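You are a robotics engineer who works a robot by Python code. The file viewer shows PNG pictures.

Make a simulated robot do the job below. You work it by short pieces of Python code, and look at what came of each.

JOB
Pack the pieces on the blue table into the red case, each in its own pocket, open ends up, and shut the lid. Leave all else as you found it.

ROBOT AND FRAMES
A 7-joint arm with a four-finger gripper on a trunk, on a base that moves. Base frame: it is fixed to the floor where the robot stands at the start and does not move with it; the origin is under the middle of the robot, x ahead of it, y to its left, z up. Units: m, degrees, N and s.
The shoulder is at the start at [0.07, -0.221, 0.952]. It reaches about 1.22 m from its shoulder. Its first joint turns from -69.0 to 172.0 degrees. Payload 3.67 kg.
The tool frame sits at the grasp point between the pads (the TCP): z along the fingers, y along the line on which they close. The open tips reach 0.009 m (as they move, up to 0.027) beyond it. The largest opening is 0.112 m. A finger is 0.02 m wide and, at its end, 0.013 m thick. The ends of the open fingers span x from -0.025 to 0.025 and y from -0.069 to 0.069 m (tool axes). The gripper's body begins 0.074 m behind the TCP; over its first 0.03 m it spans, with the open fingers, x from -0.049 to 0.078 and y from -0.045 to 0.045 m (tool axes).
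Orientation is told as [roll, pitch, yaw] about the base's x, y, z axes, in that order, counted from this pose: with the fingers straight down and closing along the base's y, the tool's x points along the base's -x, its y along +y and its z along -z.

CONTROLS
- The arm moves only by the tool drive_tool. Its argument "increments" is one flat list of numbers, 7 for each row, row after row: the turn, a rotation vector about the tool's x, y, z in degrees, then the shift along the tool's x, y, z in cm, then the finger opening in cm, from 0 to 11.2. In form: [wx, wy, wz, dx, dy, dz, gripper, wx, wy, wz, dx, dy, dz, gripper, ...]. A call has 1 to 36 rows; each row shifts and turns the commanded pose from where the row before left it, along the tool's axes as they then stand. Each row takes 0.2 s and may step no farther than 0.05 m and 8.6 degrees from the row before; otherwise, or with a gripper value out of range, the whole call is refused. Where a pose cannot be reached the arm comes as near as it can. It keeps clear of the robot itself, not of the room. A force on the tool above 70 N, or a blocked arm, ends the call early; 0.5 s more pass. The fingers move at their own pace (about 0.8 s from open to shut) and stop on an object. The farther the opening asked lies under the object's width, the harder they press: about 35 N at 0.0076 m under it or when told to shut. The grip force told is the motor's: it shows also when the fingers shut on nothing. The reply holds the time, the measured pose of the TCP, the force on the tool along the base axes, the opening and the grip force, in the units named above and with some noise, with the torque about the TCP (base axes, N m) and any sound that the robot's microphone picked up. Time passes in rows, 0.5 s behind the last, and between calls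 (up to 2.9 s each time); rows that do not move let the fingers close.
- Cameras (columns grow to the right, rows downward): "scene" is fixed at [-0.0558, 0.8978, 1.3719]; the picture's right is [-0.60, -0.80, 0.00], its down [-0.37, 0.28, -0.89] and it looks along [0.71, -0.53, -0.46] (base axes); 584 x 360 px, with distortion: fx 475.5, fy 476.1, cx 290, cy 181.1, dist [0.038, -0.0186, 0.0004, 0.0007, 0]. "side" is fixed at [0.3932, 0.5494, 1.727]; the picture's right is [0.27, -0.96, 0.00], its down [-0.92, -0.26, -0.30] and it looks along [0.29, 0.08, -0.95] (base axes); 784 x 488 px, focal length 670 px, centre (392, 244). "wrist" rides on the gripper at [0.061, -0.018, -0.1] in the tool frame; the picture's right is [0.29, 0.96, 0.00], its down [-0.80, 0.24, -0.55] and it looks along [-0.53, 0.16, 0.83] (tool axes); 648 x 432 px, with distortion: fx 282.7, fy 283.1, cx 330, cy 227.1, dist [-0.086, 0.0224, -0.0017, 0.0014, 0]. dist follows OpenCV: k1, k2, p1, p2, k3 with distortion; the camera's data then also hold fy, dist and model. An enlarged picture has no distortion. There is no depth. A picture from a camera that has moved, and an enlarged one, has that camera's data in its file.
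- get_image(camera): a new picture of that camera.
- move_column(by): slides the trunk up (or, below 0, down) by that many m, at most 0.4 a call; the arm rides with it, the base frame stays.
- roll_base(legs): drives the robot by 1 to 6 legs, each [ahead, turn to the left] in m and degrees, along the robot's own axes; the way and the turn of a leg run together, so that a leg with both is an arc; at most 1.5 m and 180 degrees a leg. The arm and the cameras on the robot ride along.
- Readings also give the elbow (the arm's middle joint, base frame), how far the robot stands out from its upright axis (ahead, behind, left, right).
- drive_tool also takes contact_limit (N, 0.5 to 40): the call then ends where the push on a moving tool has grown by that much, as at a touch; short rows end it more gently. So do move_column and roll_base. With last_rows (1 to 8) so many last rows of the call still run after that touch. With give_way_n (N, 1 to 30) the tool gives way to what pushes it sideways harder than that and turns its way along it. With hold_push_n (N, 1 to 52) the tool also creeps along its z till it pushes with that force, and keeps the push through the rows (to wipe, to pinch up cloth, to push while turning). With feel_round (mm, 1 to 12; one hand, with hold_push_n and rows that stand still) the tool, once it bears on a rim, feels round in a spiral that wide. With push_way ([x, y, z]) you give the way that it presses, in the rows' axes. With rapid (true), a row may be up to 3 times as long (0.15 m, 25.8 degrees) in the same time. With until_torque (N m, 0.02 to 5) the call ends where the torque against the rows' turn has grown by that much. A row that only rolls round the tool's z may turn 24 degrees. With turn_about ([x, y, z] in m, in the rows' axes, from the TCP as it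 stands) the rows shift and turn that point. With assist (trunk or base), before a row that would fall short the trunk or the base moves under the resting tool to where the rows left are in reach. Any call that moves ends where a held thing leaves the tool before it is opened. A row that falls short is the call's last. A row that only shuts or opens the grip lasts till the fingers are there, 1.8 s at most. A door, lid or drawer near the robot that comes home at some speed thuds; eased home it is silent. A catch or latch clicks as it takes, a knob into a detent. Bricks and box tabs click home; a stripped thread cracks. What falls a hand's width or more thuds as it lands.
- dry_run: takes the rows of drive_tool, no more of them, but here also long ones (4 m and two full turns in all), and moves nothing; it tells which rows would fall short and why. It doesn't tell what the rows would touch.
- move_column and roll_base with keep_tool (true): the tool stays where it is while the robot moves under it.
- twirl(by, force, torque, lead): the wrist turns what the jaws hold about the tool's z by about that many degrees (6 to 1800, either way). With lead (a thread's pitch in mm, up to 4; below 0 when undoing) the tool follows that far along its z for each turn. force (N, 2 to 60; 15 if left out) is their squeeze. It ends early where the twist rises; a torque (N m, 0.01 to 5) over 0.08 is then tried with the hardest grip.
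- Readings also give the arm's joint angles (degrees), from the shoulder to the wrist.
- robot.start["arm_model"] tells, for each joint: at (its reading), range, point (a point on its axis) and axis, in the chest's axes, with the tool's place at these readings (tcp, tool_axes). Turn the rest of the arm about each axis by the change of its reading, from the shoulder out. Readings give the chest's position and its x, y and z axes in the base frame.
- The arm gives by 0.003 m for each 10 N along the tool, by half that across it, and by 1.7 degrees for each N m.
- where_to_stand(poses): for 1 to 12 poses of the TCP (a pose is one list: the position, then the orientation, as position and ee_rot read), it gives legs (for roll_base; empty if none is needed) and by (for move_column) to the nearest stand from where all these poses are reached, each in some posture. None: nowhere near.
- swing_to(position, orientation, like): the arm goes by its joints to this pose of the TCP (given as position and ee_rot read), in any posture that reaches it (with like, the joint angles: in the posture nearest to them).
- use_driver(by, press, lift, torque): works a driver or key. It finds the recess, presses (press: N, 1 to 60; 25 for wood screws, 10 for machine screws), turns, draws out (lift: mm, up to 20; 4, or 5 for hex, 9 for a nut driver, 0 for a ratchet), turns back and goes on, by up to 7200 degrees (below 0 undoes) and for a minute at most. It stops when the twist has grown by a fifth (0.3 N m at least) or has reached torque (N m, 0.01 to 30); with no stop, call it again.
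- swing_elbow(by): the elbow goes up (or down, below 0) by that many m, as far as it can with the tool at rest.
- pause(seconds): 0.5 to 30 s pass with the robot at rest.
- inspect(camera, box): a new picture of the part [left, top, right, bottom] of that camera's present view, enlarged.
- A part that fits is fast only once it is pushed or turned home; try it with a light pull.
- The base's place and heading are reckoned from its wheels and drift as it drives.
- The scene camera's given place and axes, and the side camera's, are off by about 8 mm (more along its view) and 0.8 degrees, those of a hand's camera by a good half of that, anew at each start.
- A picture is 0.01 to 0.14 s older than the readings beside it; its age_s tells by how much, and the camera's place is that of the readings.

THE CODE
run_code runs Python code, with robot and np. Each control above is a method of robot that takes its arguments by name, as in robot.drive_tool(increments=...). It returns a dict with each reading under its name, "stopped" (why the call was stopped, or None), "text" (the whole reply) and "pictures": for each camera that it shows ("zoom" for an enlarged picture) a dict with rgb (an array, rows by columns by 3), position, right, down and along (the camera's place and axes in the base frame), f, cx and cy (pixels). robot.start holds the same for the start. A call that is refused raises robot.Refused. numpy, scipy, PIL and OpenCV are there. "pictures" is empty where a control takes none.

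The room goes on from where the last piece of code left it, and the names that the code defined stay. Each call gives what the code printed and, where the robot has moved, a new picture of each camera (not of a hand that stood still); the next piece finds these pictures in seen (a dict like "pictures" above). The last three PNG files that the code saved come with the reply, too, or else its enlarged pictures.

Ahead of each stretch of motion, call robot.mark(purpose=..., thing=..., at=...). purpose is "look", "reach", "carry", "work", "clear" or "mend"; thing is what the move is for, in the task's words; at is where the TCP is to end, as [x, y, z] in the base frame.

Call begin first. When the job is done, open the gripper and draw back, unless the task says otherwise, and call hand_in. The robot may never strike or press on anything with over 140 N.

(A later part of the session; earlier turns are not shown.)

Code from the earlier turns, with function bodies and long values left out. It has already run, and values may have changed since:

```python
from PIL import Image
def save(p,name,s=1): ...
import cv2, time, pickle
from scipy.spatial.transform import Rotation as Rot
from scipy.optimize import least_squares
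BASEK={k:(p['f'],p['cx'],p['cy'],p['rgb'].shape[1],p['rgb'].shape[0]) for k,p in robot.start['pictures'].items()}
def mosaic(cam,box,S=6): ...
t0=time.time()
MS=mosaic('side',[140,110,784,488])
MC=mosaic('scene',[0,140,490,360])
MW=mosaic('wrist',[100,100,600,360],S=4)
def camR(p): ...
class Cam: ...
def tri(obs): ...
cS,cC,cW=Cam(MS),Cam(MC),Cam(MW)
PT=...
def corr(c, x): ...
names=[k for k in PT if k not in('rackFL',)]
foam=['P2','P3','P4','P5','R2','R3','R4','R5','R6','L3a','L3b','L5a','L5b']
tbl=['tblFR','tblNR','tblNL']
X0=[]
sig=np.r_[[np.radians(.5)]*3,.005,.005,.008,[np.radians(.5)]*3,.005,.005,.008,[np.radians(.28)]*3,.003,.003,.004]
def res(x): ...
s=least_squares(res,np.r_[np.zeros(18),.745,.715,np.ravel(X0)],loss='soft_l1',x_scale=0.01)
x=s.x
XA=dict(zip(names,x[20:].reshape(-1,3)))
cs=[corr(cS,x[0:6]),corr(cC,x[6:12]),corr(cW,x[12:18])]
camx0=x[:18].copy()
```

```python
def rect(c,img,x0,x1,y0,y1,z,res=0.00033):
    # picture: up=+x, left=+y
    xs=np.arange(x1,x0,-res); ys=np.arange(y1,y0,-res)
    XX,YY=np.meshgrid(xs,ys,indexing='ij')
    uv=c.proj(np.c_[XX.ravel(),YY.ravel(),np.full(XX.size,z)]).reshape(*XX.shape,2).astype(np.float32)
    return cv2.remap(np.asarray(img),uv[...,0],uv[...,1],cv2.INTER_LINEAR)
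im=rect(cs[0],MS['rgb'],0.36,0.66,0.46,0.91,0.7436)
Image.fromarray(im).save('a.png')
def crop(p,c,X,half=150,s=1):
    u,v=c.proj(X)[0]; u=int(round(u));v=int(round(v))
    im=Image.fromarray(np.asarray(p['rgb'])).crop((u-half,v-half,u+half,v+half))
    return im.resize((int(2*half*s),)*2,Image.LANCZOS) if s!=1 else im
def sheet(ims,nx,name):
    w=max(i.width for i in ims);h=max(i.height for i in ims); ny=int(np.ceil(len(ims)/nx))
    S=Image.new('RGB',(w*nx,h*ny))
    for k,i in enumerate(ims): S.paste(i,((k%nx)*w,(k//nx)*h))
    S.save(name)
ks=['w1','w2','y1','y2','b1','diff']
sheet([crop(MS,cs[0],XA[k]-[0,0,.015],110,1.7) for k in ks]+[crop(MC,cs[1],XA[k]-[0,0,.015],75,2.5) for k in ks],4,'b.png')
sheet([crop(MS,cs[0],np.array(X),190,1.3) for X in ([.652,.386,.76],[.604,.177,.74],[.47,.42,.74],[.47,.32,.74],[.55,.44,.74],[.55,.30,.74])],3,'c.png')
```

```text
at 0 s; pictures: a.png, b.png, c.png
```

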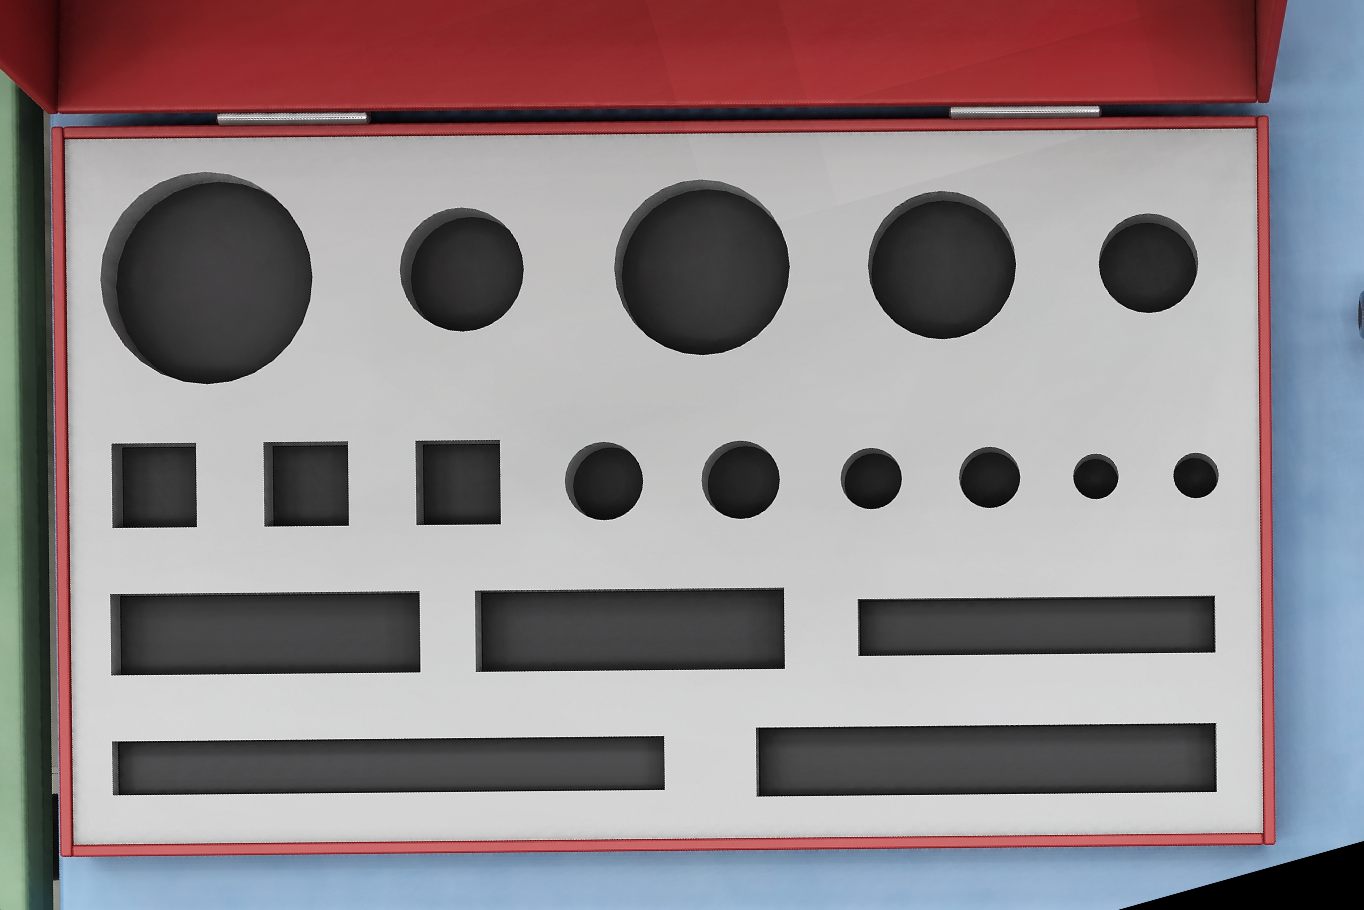

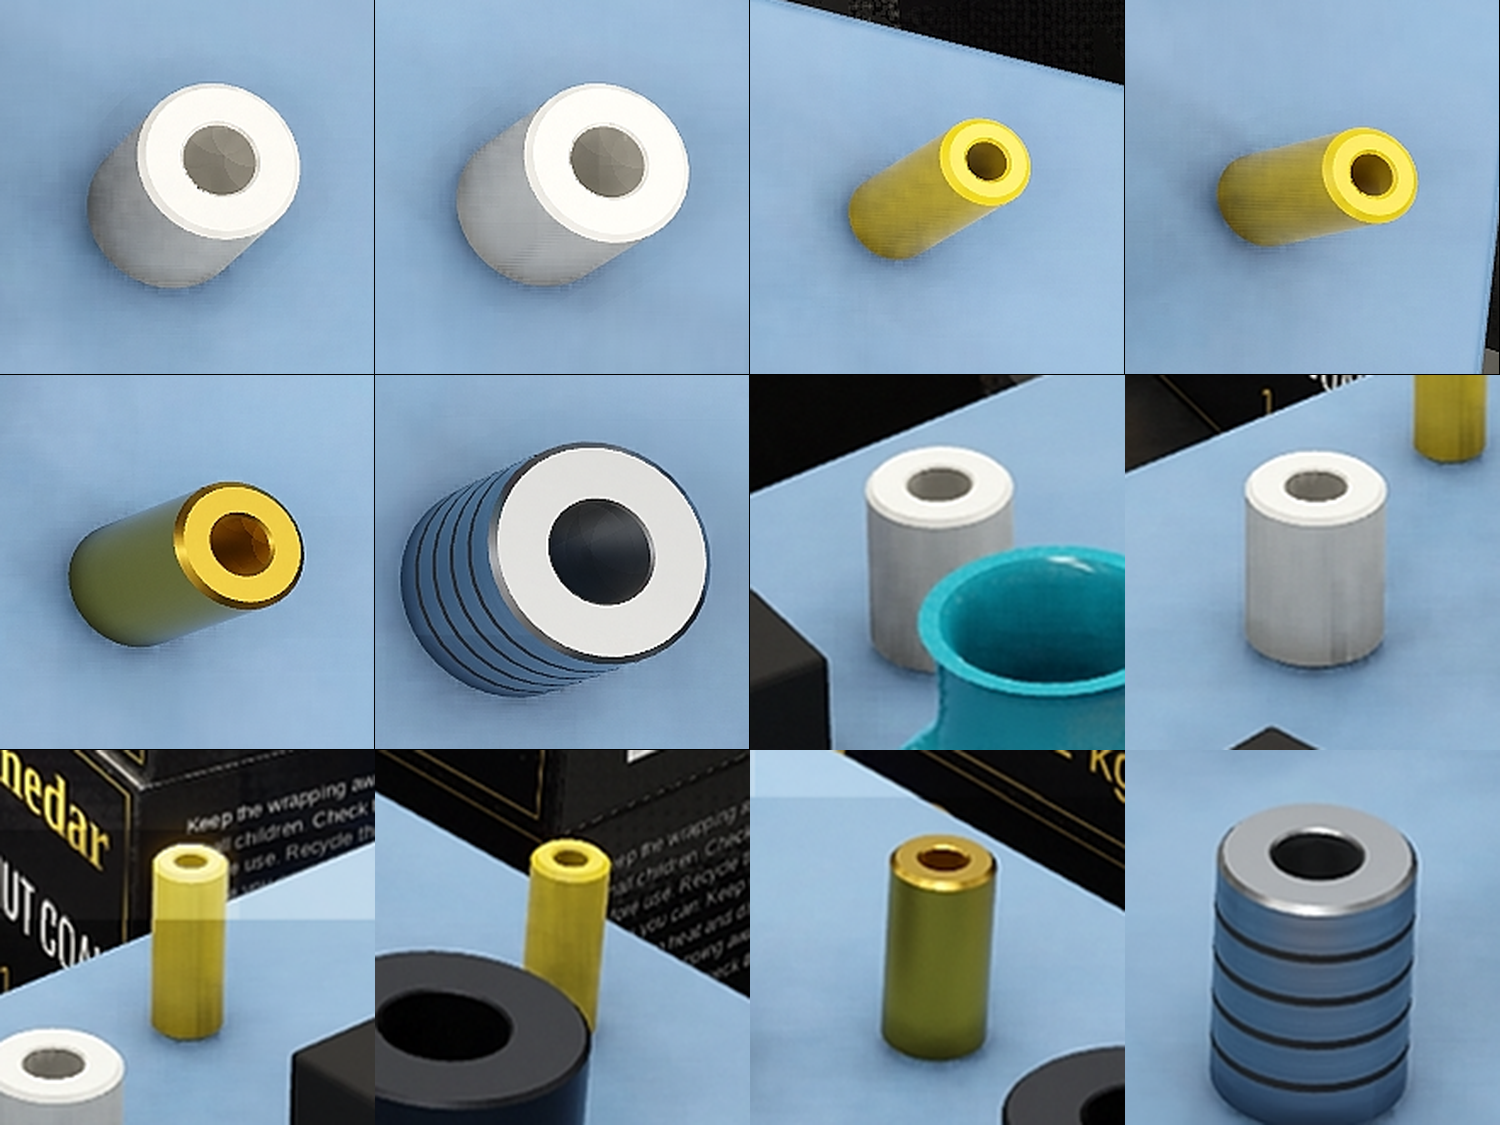

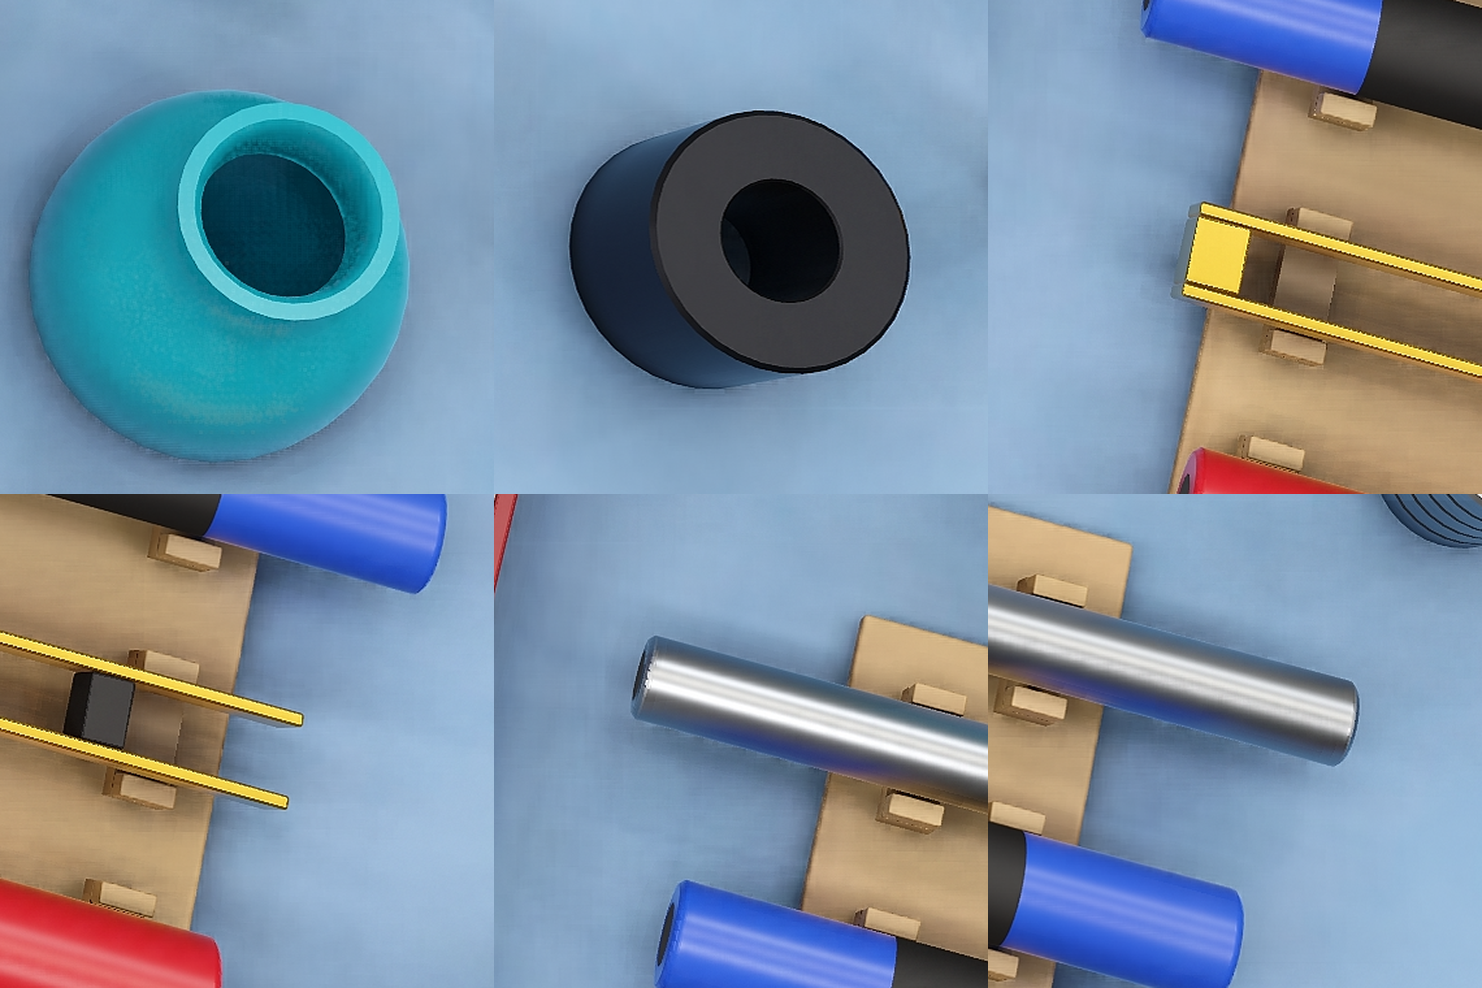

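```python
lib = r'''
import numpy as np, cv2
from scipy.spatial import ConvexHull
from scipy.ndimage import map_coordinates, gaussian_filter1d
from PIL import Image, ImageDraw
P={}; PRI={}; OBJ={}; VIEWS={}; BLK={}
def par(n,v,s=None):
    P[n]=float(v)
    if s is not None: PRI[n]=(float(v),s)
def rodr(w):
    return cv2.Rodrigues(np.asarray(w,float))[0]
class Obj:
    """local points are linear in shape params: M (N,3,k+1), last column is constant"""
    def __init__(s,name,pose,shape,curves=(),hull=None,kind='piece',tilt=None):
        s.name=name;s.pose=pose;s.shape=shape;s.curves=list(curves);s.hull=hull;s.kind=kind;s.tilt=tilt;OBJ[name]=s
    def names(s): return [n for n in list(s.pose)+list(s.shape)+list(s.tilt or []) if n]
    def world(s,M,Q=None):
        Q=Q or P
        x,y,z,a=[Q[n] if n else 0. for n in s.pose]
        L=M@np.array([Q[n] for n in s.shape]+[1.])
        if s.tilt: L=L@rodr([Q[s.tilt[0]],Q[s.tilt[1]],0]).T
        c,n=np.cos(a),np.sin(a)
        return np.c_[x+c*L[:,0]-n*L[:,1],y+n*L[:,0]+c*L[:,1],z+L[:,2]]
def circM(rv,zv,n=48,axis='z',off=None):
    rv=np.array(rv,float);zv=np.array(zv,float);t=np.linspace(0,2*np.pi,n,endpoint=False)
    M=np.zeros((n,3,len(rv)))
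    a,b,c={'z':(0,1,2),'y':(2,0,1)}[axis]
    M[:,a]=np.cos(t)[:,None]*rv;M[:,b]=np.sin(t)[:,None]*rv;M[:,c]=zv
    if off is not None: M+=np.array(off)
    return M
def lineM(A,B,n=10,m=0.12):
    t=np.linspace(m,1-m,n)[:,None,None]; return np.array(A,float)*(1-t)+np.array(B,float)*t
class View:
    def __init__(s,name,p,Cam,cam,own=None,objs=None,mask=None,sig=0.5):
        s.name=name;s.p=p;s.c0=Cam(p);s.Cam=Cam;s.cam=cam;s.mask=mask;s.objs=objs;s.sig=sig
        s.img=np.asarray(p['rgb']); s.own=own
        s.cn=[f'{cam}.{i}' for i in range(6)]; s.on=[f'{own}.{i}' for i in range(6)] if own else []
        VIEWS[name]=s
    def camera(s,Q=None):
        Q=Q or P
        c=s.c0; x=np.array([Q[n] for n in s.cn]); R=c.R@rodr(x[:3]); t=c.t+c.R@x[3:]
        if s.on:
            y=np.array([Q[n] for n in s.on]); R=rodr(y[:3])@R; t=t+y[3:]
        o=s.Cam.__new__(s.Cam); o.__dict__.update(c.__dict__); o.R=R;o.t=t
        return o
def samples(o,c,step=5):
    out=[]
    for M,closed,tag in o.curves:
        X=o.world(M); 
        if ((X-c.t)@c.R[:,2]).min()<0.03: continue
        uv=c.proj(X)
        T=(np.roll(uv,-1,0)-np.roll(uv,1,0)) if closed else np.gradient(uv,axis=0)
        n=np.c_[T[:,1],-T[:,0]]; n/=np.linalg.norm(n,axis=1,keepdims=True)+1e-12
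        ctr=c.proj(o.world(M.mean(0,keepdims=True)))[0] if closed else None
        if closed and np.mean(np.sum((uv-ctr)*n,1))<0: n=-n
        out.append((M,uv,n,[tag]*len(M)))
    if o.hull is not None:
        X=o.world(o.hull)
        if ((X-c.t)@c.R[:,2]).min()>0.03:
            uv=c.proj(X); h=ConvexHull(uv).vertices; Ms=[];ns=[];acc=0
            for a,b in zip(h,np.roll(h,-1)):
                d=uv[b]-uv[a];L=np.linalg.norm(d); 
                if L>4000: continue
                while acc<L:
                    t=acc/L; Ms.append(o.hull[a]*(1-t)+o.hull[b]*t); ns.append([d[1]/L,-d[0]/L]); acc+=step
                acc-=L
            if Ms:
                Ms=np.array(Ms); out.append((Ms,c.proj(o.world(Ms)),np.array(ns),['sil']*len(Ms)))
    if not out: return None
    return np.concatenate([a[0] for a in out]),np.concatenate([a[1] for a in out]),np.concatenate([a[2] for a in out]),np.array(sum([a[3] for a in out],[]))
def prof(img,uv,n,w,ds=0.5):
    s=np.arange(-w,w+1e-6,ds); T=np.c_[-n[:,1],n[:,0]]; acc=0
    for k in (-1.5,0,1.5):
        q=(uv[:,None]+s[None,:,None]*n[:,None]+k*T[:,None]).astype(np.float32)
        acc=acc+cv2.remap(img,q[...,0],q[...,1],cv2.INTER_LINEAR,borderMode=cv2.BORDER_REPLICATE).astype(np.float32)
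    return s,acc/3
def measure(v,o,w=4,occ=None,thr=6):
    c=v.camera(); S=samples(o,c)
    if S is None: BLK.pop((v.name,o.name),None); return
    M,uv,n,tag=S; H,W=v.img.shape[:2]
    ok=(uv[:,0]>w+6)&(uv[:,0]<W-w-7)&(uv[:,1]>w+6)&(uv[:,1]<H-w-7)
    X=o.world(M); q=(X-c.t)@c.R; ok&=np.hypot(q[:,0],q[:,1])<1.6*q[:,2]
    if v.mask is not None:
        i=np.clip(np.round(uv).astype(int),0,[W-1,H-1]); ok&=v.mask[i[:,1],i[:,0]]>0
    if occ:
        dist=np.linalg.norm(X-c.t,axis=1)
        for nm,(eq,d) in occ.items():
            if nm==o.name: continue
            ins=(uv@eq[:,:2].T+eq[:,2]).max(1)<3
            ok&=~(ins&((dist>d-0.005)|(o.kind!='piece')))
    M,uv,n,tag=M[ok],uv[ok],n[ok],tag[ok]
    if len(M)<4: BLK.pop((v.name,o.name),None); return
    s,pr=prof(v.img,uv,n,w+4)
    g=gaussian_filter1d(pr,1.6,axis=1,order=1)*2
    G=np.linalg.norm(g,axis=2)/np.sqrt(3)
    pk=np.isin(tag,['pocket'])
    G[pk]=np.maximum(g[pk].mean(2),0)
    loc=np.zeros_like(G,bool); loc[:,1:-1]=(G[:,1:-1]>=G[:,2:])&(G[:,1:-1]>G[:,:-2])
    sc=G*np.exp(-0.5*(s/(0.7*w))**2)*loc*(np.abs(s)<=w)
    j=np.clip(sc.argmax(1),1,len(s)-2); i=np.arange(len(j))
    a,b,cc=G[i,j-1],G[i,j],G[i,j+1]; d=s[j]+0.5*0.5*(a-cc)/np.minimum(a-2*b+cc,-1e-6)
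    good=(sc[i,j]>0)&(b>thr)
    outc=pr[i,np.minimum(j+7,len(s)-1)]; inc=pr[i,np.maximum(j-7,0)]
    good&=~pk|((outc.mean(1)>inc.mean(1)+20)&(outc.max(1)-outc.min(1)<0.16*outc.mean(1))&(outc.mean(1)>85)&(inc.max(1)-inc.min(1)<22))
    if good.sum()<4: BLK.pop((v.name,o.name),None); return
    BLK[(v.name,o.name)]=(M[good],(uv+d[:,None]*n)[good],n[good],tag[good])
def occluders(v,names):
    c=v.camera(); occ={}
    for nm in names:
        o=OBJ[nm]
        if o.hull is None: continue
        X=o.world(o.hull)
        if ((X-c.t)@c.R[:,2]).min()<0.03: continue
        q=(X-c.t)@c.R
        if (np.hypot(q[:,0],q[:,1])/q[:,2]).max()>1.7: continue
        occ[nm]=(ConvexHull(c.proj(X)).equations,np.linalg.norm(X.mean(0)-c.t))
    return occ
def measure_view(v,w=4,only=None):
    names=v.objs; occ=occluders(v,names)
    for nm in names:
        if OBJ[nm].kind=='occ' or (only is not None and nm not in only): continue
        measure(v,OBJ[nm],w,occ)
def bres(key,Q=None,c=None):
    v,o=VIEWS[key[0]],OBJ[key[1]]; M,pm,n,tag=BLK[key]
    c=c or v.camera(Q)
    return np.sum((c.proj(o.world(M,Q))-pm)*n,1)
EXTRA={}
def solve(free=None,keys=None,it=3,verbose=False,neff=30):
    keys=list(BLK) if keys is None else keys
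    used=set()
    for k in keys: used|=set(VIEWS[k[0]].cn+VIEWS[k[0]].on+OBJ[k[1]].names())
    for nm,(ns,fn) in EXTRA.items(): used|=set(ns)
    fr=[n for n in P if n in used and (free is None or free(n))]; ix={n:i for i,n in enumerate(fr)}
    for _ in range(it):
        A=np.zeros((len(fr),)*2);b=np.zeros(len(fr)); cams={}
        for k in keys:
            v,o=VIEWS[k[0]],OBJ[k[1]]
            if k[0] not in cams:
                d={None:v.camera()}
                for n in v.cn+v.on:
                    if n in ix: P[n]+=1e-6; d[n]=v.camera(); P[n]-=1e-6
                cams[k[0]]=d
            d=cams[k[0]]; r=bres(k,c=d[None]); J=[];id_=[]
            for n in d:
                if n: J.append((bres(k,c=d[n])-r)/1e-6); id_.append(ix[n])
            for n in dict.fromkeys(o.names()):
                if n in ix: P[n]+=1e-6; J.append((bres(k,c=d[None])-r)/1e-6); P[n]-=1e-6; id_.append(ix[n])
            if not J: continue
            J=np.array(J).T; sg=v.sig*(1 if o.kind=='pocket' else 1.6)
            wt=1/(1+(r/(1.5*sg))**2)/sg**2*min(1,neff/len(r))
            A[np.ix_(id_,id_)]+=J.T@(J*wt[:,None]); b[id_]+=J.T@(wt*r)
        for nm,(ns,fn) in EXTRA.items():
            r=np.atleast_1d(fn());J=[];id_=[]
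            for n in ns:
                if n in ix: P[n]+=1e-6; J.append((np.atleast_1d(fn())-r)/1e-6); P[n]-=1e-6; id_.append(ix[n])
            if J: J=np.array(J).T; A[np.ix_(id_,id_)]+=J.T@J; b[id_]+=J.T@r
        for n,i in ix.items():
            m,s=PRI.get(n,(P[n],0.02)); A[i,i]+=1/s**2; b[i]+=(P[n]-m)/s**2
        dx=-np.linalg.solve(A,b)
        for n,i in ix.items(): P[n]+=dx[i]
    C=np.linalg.inv(A)
    return ix,C
def overlay(v,names=None,box=None,s=1,meas=True):
    c=v.camera(); im=Image.fromarray(v.img); l,t=0,0
    if box is not None: box=[int(a) for a in box]; im=im.crop(box); l,t=box[:2]
    im=im.resize((int(im.width*s),int(im.height*s)),Image.BICUBIC); D=ImageDraw.Draw(im)
    for nm in names or v.objs:
        S=samples(OBJ[nm],c)
        if S is None: continue
        for u in S[1]:
            x,y=(u[0]-l+.5)*s-.5,(u[1]-t+.5)*s-.5; D.ellipse([x-.8,y-.8,x+.8,y+.8],fill=(255,0,255))
        if meas and (v.name,nm) in BLK:
            for u in BLK[(v.name,nm)][1]:
                x,y=(u[0]-l+.5)*s-.5,(u[1]-t+.5)*s-.5; D.ellipse([x-.8,y-.8,x+.8,y+.8],fill=(0,255,0))
    return im
'''
open('fit.py','w').write(lib); exec(lib)
for j,cn in enumerate(['side','scene','wrist']):
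    for i in range(6):
        par(f'{cn}.{i}',0,sig[6*j+i]); P[f'{cn}.{i}']=camx0[6*j+i]
par('zf',0.7436);par('zt',0.716);par('cyaw',np.radians(0.5))
def px2w(u,v): return 0.66-v*0.00033,0.91-u*0.00033
RP={'P1':(206,277,211),'P2':(462,269,123),'P3':(702,267,175),'P4':(942,265,147),'P5':(1148.5,263,99),'R1':(604,481,77.5),'R2':(741,480,77.5),'R3':(871,478.5,61),'R4':(989.5,477.5,61),'R5':(1096,476.5,45),'R6':(1196,475.5,45)}
for k,(u,v,d) in RP.items():
    x,y=px2w(u,v); par(k+'.x',x);par(k+'.y',y);par(k+'.r',d*0.00033/2)
    Obj(k,(k+'.x',k+'.y','zf',None),[k+'.r'],[(circM([1,0],[0,0],48),True,'pocket')],kind='pocket')
SP={'S1':(154.5,485,84,84),'S2':(306.5,483.5,84,84),'S3':(458,482,84,84),'L1':(265.5,633,308,81),'L2':(630,629.5,308,81),'L3':(1037,626,356,56.5),'L4':(388.5,765.5,552,53),'L5':(986.5,760,459,68)}
def rectM(n1,n2):
    c=lambda a,b:[[a,0,0],[0,b,0],[0,0,0]]
    return np.concatenate([lineM(c(1,-1),c(1,1),n2),lineM(c(1,1),c(-1,1),n1),lineM(c(-1,1),c(-1,-1),n2),lineM(c(-1,-1),c(1,-1),n1)])
for k,(u,v,l,w) in SP.items():
    x,y=px2w(u,v); par(k+'.x',x);par(k+'.y',y);par(k+'.a',w*0.00033/2);par(k+'.b',l*0.00033/2)
    Obj(k,(k+'.x',k+'.y','zf','cyaw'),[k+'.a',k+'.b'],[(rectM(10,10 if k[0]=='S' else 24),True,'pocket')],kind='pocket')
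POCK=list(RP)+list(SP)
vS=View('S0',MS,Cam,'side',objs=list(POCK)); vC=View('C0',MC,Cam,'scene',objs=list(POCK)); vW=View('W0',MW,Cam,'wrist',objs=list(POCK))
for w in (5,3,3):
    for v in (vS,vC,vW): measure_view(v,w)
    ix,C=solve()
for k in POCK: print(k,[round(P[n]*1000*(2 if n[-1] in 'rab' else 1),2) for n in P if n.startswith(k+'.')],[(v,len(bres((v,k))),round(float(np.std(bres((v,k)))),2)) for v in VIEWS if (v,k) in BLK])
print(P['zf'],np.degrees(P['cyaw']))
for cn in ['side','scene','wrist']: print(cn,np.degrees([P[f'{cn}.{i}'] for i in range(3)]),[round(P[f'{cn}.{i}']*1000,1) for i in range(3,6)])
overlay(vW,box=(900,400,1700,1000),s=1.5).save('a.png')
overlay(vC,box=(600,800,2000,1320),s=1).save('b.png')
```

```text
P1 [np.float64(565.7), np.float64(837.67), np.float64(69.06)] [('S0', 48, 0.25), ('C0', 5, 0.9), ('W0', 5, 0.08)]
P2 [np.float64(568.39), np.float64(754.19), np.float64(40.38)] [('S0', 48, 0.18), ('C0', 43, 0.13)]
P3 [np.float64(569.02), np.float64(675.63), np.float64(57.21)] [('S0', 48, 0.24), ('C0', 48, 0.16), ('W0', 22, 0.13)]
P4 [np.float64(569.68), np.float64(597.03), np.float64(48.28)] [('S0', 48, 0.19), ('C0', 48, 0.13), ('W0', 48, 0.16)]
P5 [np.float64(570.21), np.float64(529.32), np.float64(32.41)] [('S0', 48, 0.14), ('C0', 48, 0.07), ('W0', 48, 0.11)]
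R1 [np.float64(499.08), np.float64(707.91), np.float64(25.49)] [('S0', 48, 0.1), ('C0', 17, 0.09)]
R2 [np.float64(499.42), np.float64(663.15), np.float64(25.51)] [('S0', 48, 0.12), ('C0', 48, 0.11)]
R3 [np.float64(499.77), np.float64(620.39), np.float64(19.95)] [('S0', 48, 0.1), ('C0', 48, 0.04), ('W0', 10, 0.03)]
R4 [np.float64(500.1), np.float64(581.57), np.float64(19.92)] [('S0', 48, 0.1), ('C0', 48, 0.07), ('W0', 48, 0.09)]
R5 [np.float64(500.38), np.float64(546.74), np.float64(14.76)] [('S0', 48, 0.08), ('C0', 48, 0.05), ('W0', 48, 0.09)]
R6 [np.float64(500.63), np.float64(513.88), np.float64(14.75)] [('S0', 48, 0.07), ('C0', 48, 0.05), ('W0', 48, 0.08)]
S1 [np.float64(497.91), np.float64(854.99), np.float64(27.6), np.float64(27.58)] [('S0', 40, 0.06)]
S2 [np.float64(498.3), np.float64(805.3), np.float64(27.61), np.float64(27.61)] [('S0', 40, 0.05)]
S3 [np.float64(498.7), np.float64(755.63), np.float64(27.6), np.float64(27.59)] [('S0', 40, 0.06), ('W0', 12, 0.1)]
L1 [np.float64(449.46), np.float64(818.81), np.float64(26.61), np.float64(101.12)] [('S0', 68, 0.2)]
L2 [np.float64(450.39), np.float64(699.56), np.float64(26.61), np.float64(101.19)] [('S0', 68, 0.23), ('W0', 6, 0.07)]
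L3 [np.float64(451.43), np.float64(566.28), np.float64(18.59), np.float64(117.15)] [('S0', 67, 0.19), ('C0', 66, 0.22), ('W0', 51, 0.08)]
L4 [np.float64(406.01), np.float64(778.67), np.float64(17.61), np.float64(180.6)] [('S0', 68, 0.24), ('W0', 14, 0.05)]
L5 [np.float64(407.51), np.float64(582.84), np.float64(22.58), np.float64(150.95)] [('S0', 68, 0.28), ('C0', 33, 0.24), ('W0', 50, 0.23)]
0.7461396704926826 0.44549853286912183
side [ 0.1037  0.2677 -0.1048] [np.float64(-3.0), np.float64(-2.0), np.float64(9.3)]
scene [0.3012 0.7659 0.6096] [np.float64(2.5), np.float64(3.8), np.float64(-5.0)]
wrist [0.1651 0.4325 0.1097] [np.float64(-1.6), np.float64(1.4), np.float64(-2.5)]
at 0 s; pictures: a.png, b.png
```

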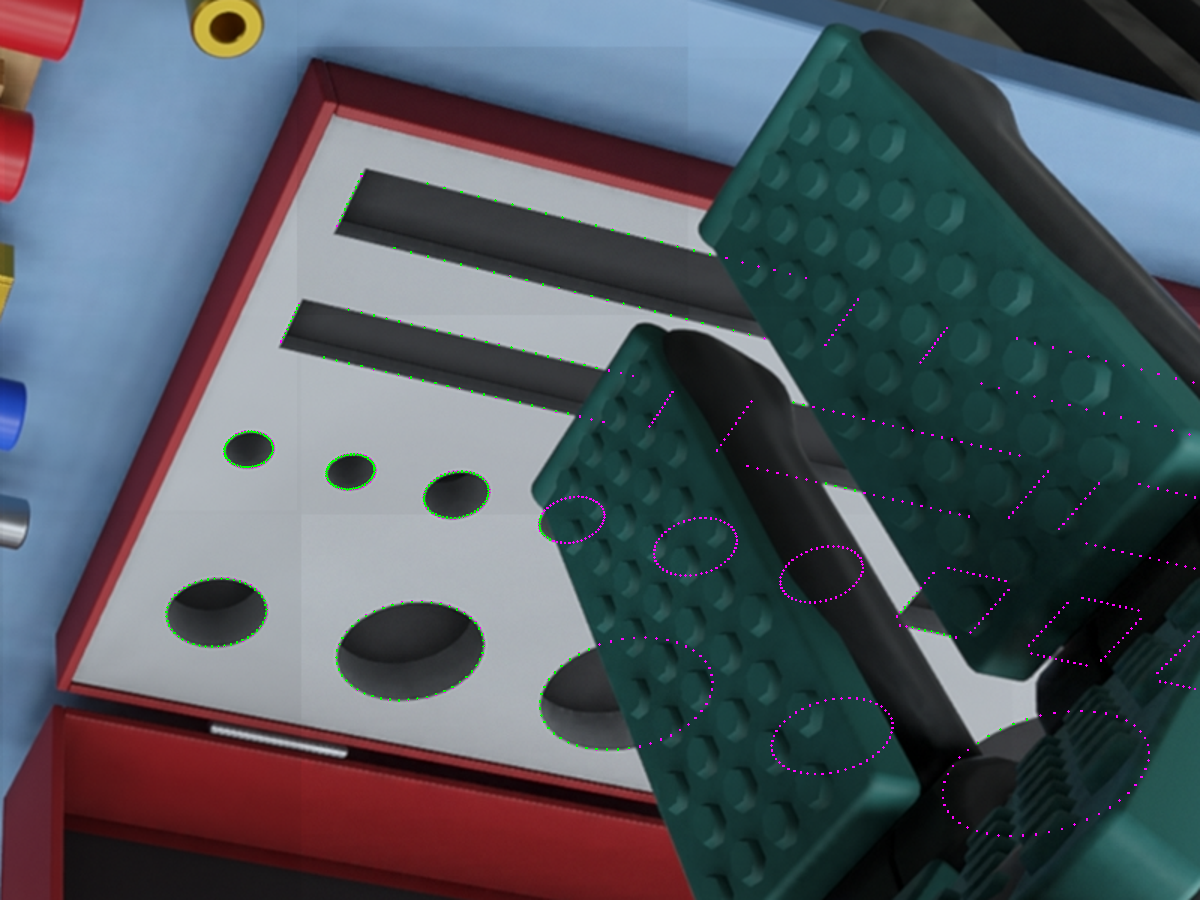

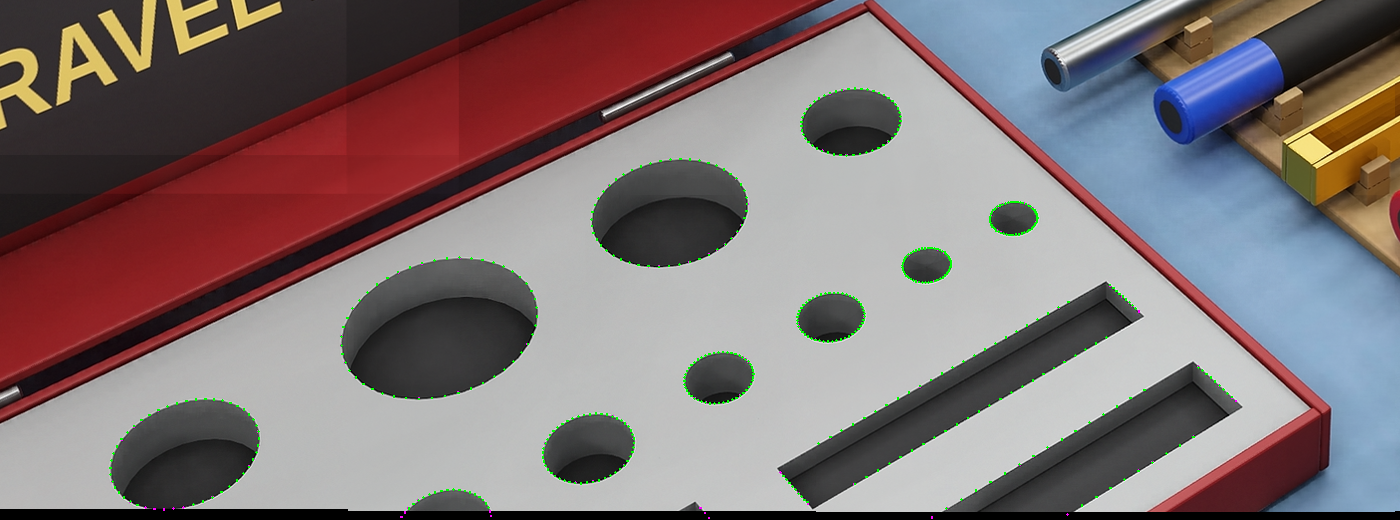

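```python
def cams3(): return [VIEWS[n].camera() for n in ('S0','C0','W0')]
def tri3(a,b,c):
    o=[(cc,np.array(u)/s) for cc,u,s in zip(cams3(),(a,b,c),(.4,.5,.75)) if u]
    return tri(o)[0]
XB={k:tri3(*v) for k,v in PT.items()}
for k in ['w1','w2','y1','y2','b1','b2','diff','blk','vase','bowlhole','tblFR','tblNR','tblNL','rackNL','rackNR']: print(k,XB[k])
P['zt']=0.718
ch=0.001
def upcyl(k,typ,X,r,h,rin,ch=0.001):
    par(k+'.x',X[0]);par(k+'.y',X[1])
    if typ+'.r' not in P: par(typ+'.r',r);par(typ+'.h',h);par(typ+'.ri',rin)
    hull=np.concatenate([circM([1,0,0,0],[0,0,0,ch]),circM([1,0,0,0],[0,1,0,-ch]),circM([1,0,0,-ch],[0,1,0,0]),circM([1,0,0,-ch],[0,0,0,0])])
    return Obj(k,(k+'.x',k+'.y','zt',None),[typ+'.r',typ+'.h',typ+'.ri'],[(circM([0,0,1,0],[0,1,0,0],32),True,'hole')],hull)
zt=P['zt']
for k,typ,r,ri in [('w1','white',.012,.0055),('w2','white',.012,.0055),('y1','yel',.0066,.003),('y2','yel',.0066,.003),('b1','brass',.009,.0042),('b2','brass',.009,.0042),('diff','diff',.0153,.007),('blk','blk',.023,.0105)]:
    upcyl(k,typ,XB[k],r,XB[k][2]-zt,ri)
def boxhull(b=0.001):
    V=[]
    for sx in(-1,1):
        for sy in (-1,1):
            for sz in (0,1):
                for ax in range(3):
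                    e=[b,b,b];e[ax]=0
                    V.append([[sx,0,0,-sx*e[0]],[0,sy,0,-sy*e[1]],[0,0,sz,(1-2*sz)*e[2]]])
    return np.array(V,float)
c0,c1,c2=cams3()
par('cube.a',.013);par('cube.h',.026)
for k,(a,b) in {'c1':((979,339),(1019,349)),'c2':((1098,464),(1141,465)),'c3':((1285,458),(1330,463))}.items():
    A=c0.onz(np.array(a)/.4,zt+.026)[0];B=c0.onz(np.array(b)/.4,zt+.026)[0]
    d=(A-B)/np.linalg.norm(A-B); n=np.array([d[1],-d[0],0]); m=(A+B)/2-n*.0125
    print(k,m,np.linalg.norm(A-B),np.degrees(np.arctan2(n[1],n[0])))
    par(k+'.x',m[0]);par(k+'.y',m[1]);par(k+'.yaw',np.arctan2(n[1],n[0]))
    Obj(k,(k+'.x',k+'.y','zt',k+'.yaw'),['cube.a','cube.a','cube.h'],[],boxhull())
# vase rim, bowl, cup
par('vase.x',XB['vase'][0]);par('vase.y',XB['vase'][1]);par('vase.h',XB['vase'][2]-zt);par('vase.ro',.0195);par('vase.ri',.016);par('vase.r',.0335);par('vase.r0',.031);par('vase.r2',.033)
Obj('vaserim',('vase.x','vase.y','zt',None),['vase.h','vase.ro','vase.ri'],[(circM([0,0,1,0],[1,0,0,0]),True,'hole')],np.concatenate([circM([0,1,0,0],[1,0,0,0]),circM([0,1,0,0],[1,0,0,-.001])]))
Obj('vase',('vase.x','vase.y','zt',None),['vase.r','vase.r0','vase.r2'],[],np.concatenate([circM([0,1,0,0],[0,0,0,.002]),circM([1,0,0,0],[0,0,0,.012]),circM([0,0,1,0],[0,0,0,.03]),circM([0,0,0,.026],[0,0,0,.047])]),kind='occ')
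par('bowl.x',XB['bowlhole'][0]);par('bowl.y',XB['bowlhole'][1]);par('bowl.h',.06);par('bowl.ro',.028);par('bowl.ri',.023);par('bowl.r',.019)
Obj('bowlrim',('bowl.x','bowl.y','zt',None),['bowl.h','bowl.ro','bowl.ri'],[(circM([0,0,1,0],[1,0,0,0]),True,'hole')],np.concatenate([circM([0,1,0,-.001],[1,0,0,0]),circM([0,1,0,0],[1,0,0,-.001]),circM([0,1,0,0],[1,0,0,-.011])]))
Obj('bowl',('bowl.x','bowl.y','zt',None),['bowl.r'],[],np.concatenate([circM([1,0],[0,.001]),circM([1,0],[0,.02])]))
Xc=c1.onz(np.array([1289,385])/.5,zt)[0]; print('cup',Xc)
Xc=c1.onz(np.array([1291,335])/.5,zt+.037)[0]; print('cup',Xc)
upcyl('cup','cup',Xc,.0278,.037,.0245)
# lying pieces
def lying(k,typ,A,B,r,ch=0.001):
    m=(A+B)/2; d=A-B
    par(k+'.x',m[0]);par(k+'.y',m[1]);par(k+'.z',m[2]);par(k+'.yaw',np.arctan2(-d[0],d[1]))
    if typ+'.r' not in P: par(typ+'.r',r);par(typ+'.l',np.linalg.norm(d)/2)
    print(k,A,B,np.linalg.norm(d))
    hull=np.concatenate([circM([1,0,0],[0,s,-s*ch],axis='y') for s in(-1,1)]+[circM([1,0,-ch],[0,s,0],axis='y') for s in(-1,1)])
    Obj(k,(k+'.x',k+'.y',k+'.z',k+'.yaw'),[typ+'.r',typ+'.l'],[],hull)
lying('stem','stem',tri3((818,612),(827,435),(687,563)),tri3((1112,690),(1020,336),(397,503)),.008)
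lying('blue','blue',tri3((826,692),(885,458),(686,508)),tri3((1075,759),(1050,370),(430,453)),.0105)
lying('red1','red',tri3((834,857),(1007,514),(688,379)),tri3(None,(1119,446),(500,333)),.0125)
lying('red2','red',tri3(None,(1057,557),(714,307)),tri3(None,(1172,483),(515,256)),.0125)
PIECES=['w1','w2','y1','y2','b1','b2','diff','blk','c1','c2','c3','vaserim','vase','bowlrim','bowl','cup','stem','blue','red1','red2']
for v in (vS,vC,vW): v.objs=POCK+PIECES
overlay(vS,PIECES,box=(2000,800,3700,2268),s=.9,meas=False).save('a.png')
overlay(vC,PIECES,box=(1420,280,2760,1300),s=1.15,meas=False).save('b.png')
overlay(vW,PIECES,box=(300,220,1150,1000),s=1.4,meas=False).save('c.png')
```

```text
w1 [0.7464 0.3369 0.7517]
w2 [0.7401 0.2395 0.7517]
y1 [0.7742 0.1801 0.7549]
y2 [0.63   0.1167 0.755 ]
b1 [0.6851 0.1409 0.757 ]
b2 [0.3621 0.4535 0.7573]
diff [0.6118 0.2637 0.7626]
blk [0.6    0.1776 0.7621]
vase [0.6486 0.3848 0.7954]
bowlhole [0.4037 0.2434 0.7679]
tblFR [0.8053 0.0842 0.7222]
tblNR [0.3397 0.0808 0.72  ]
tblNL [0.3325 0.8951 0.7191]
rackNL [0.3501 0.4173 0.7268]
rackNR [0.3519 0.3191 0.7253]
c1 [0.7357 0.3868 0.744 ] 0.025735463539016394 0.7286575353320623
c2 [0.6796 0.2966 0.744 ] 0.026609204477143832 14.239272737040945
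c3 [0.7133 0.1858 0.744 ] 0.027718453690240737 9.044515876442993
cup [0.4134 0.1423 0.718 ]
cup [0.4222 0.1362 0.755 ]
stem [0.5535 0.4592 0.7428] [0.5554 0.2803 0.7427] 0.17892826033367784
blue [0.5085 0.4446 0.7451] [0.5098 0.2946 0.7453] 0.1500378844059398
red1 [0.4193 0.419  0.7473] [0.4185 0.3198 0.7496] 0.09929701703068089
red2 [0.3746 0.4198 0.7462] [0.3737 0.3192 0.7495] 0.10060859766163605
at 0 s; pictures: a.png, b.png, c.png
```

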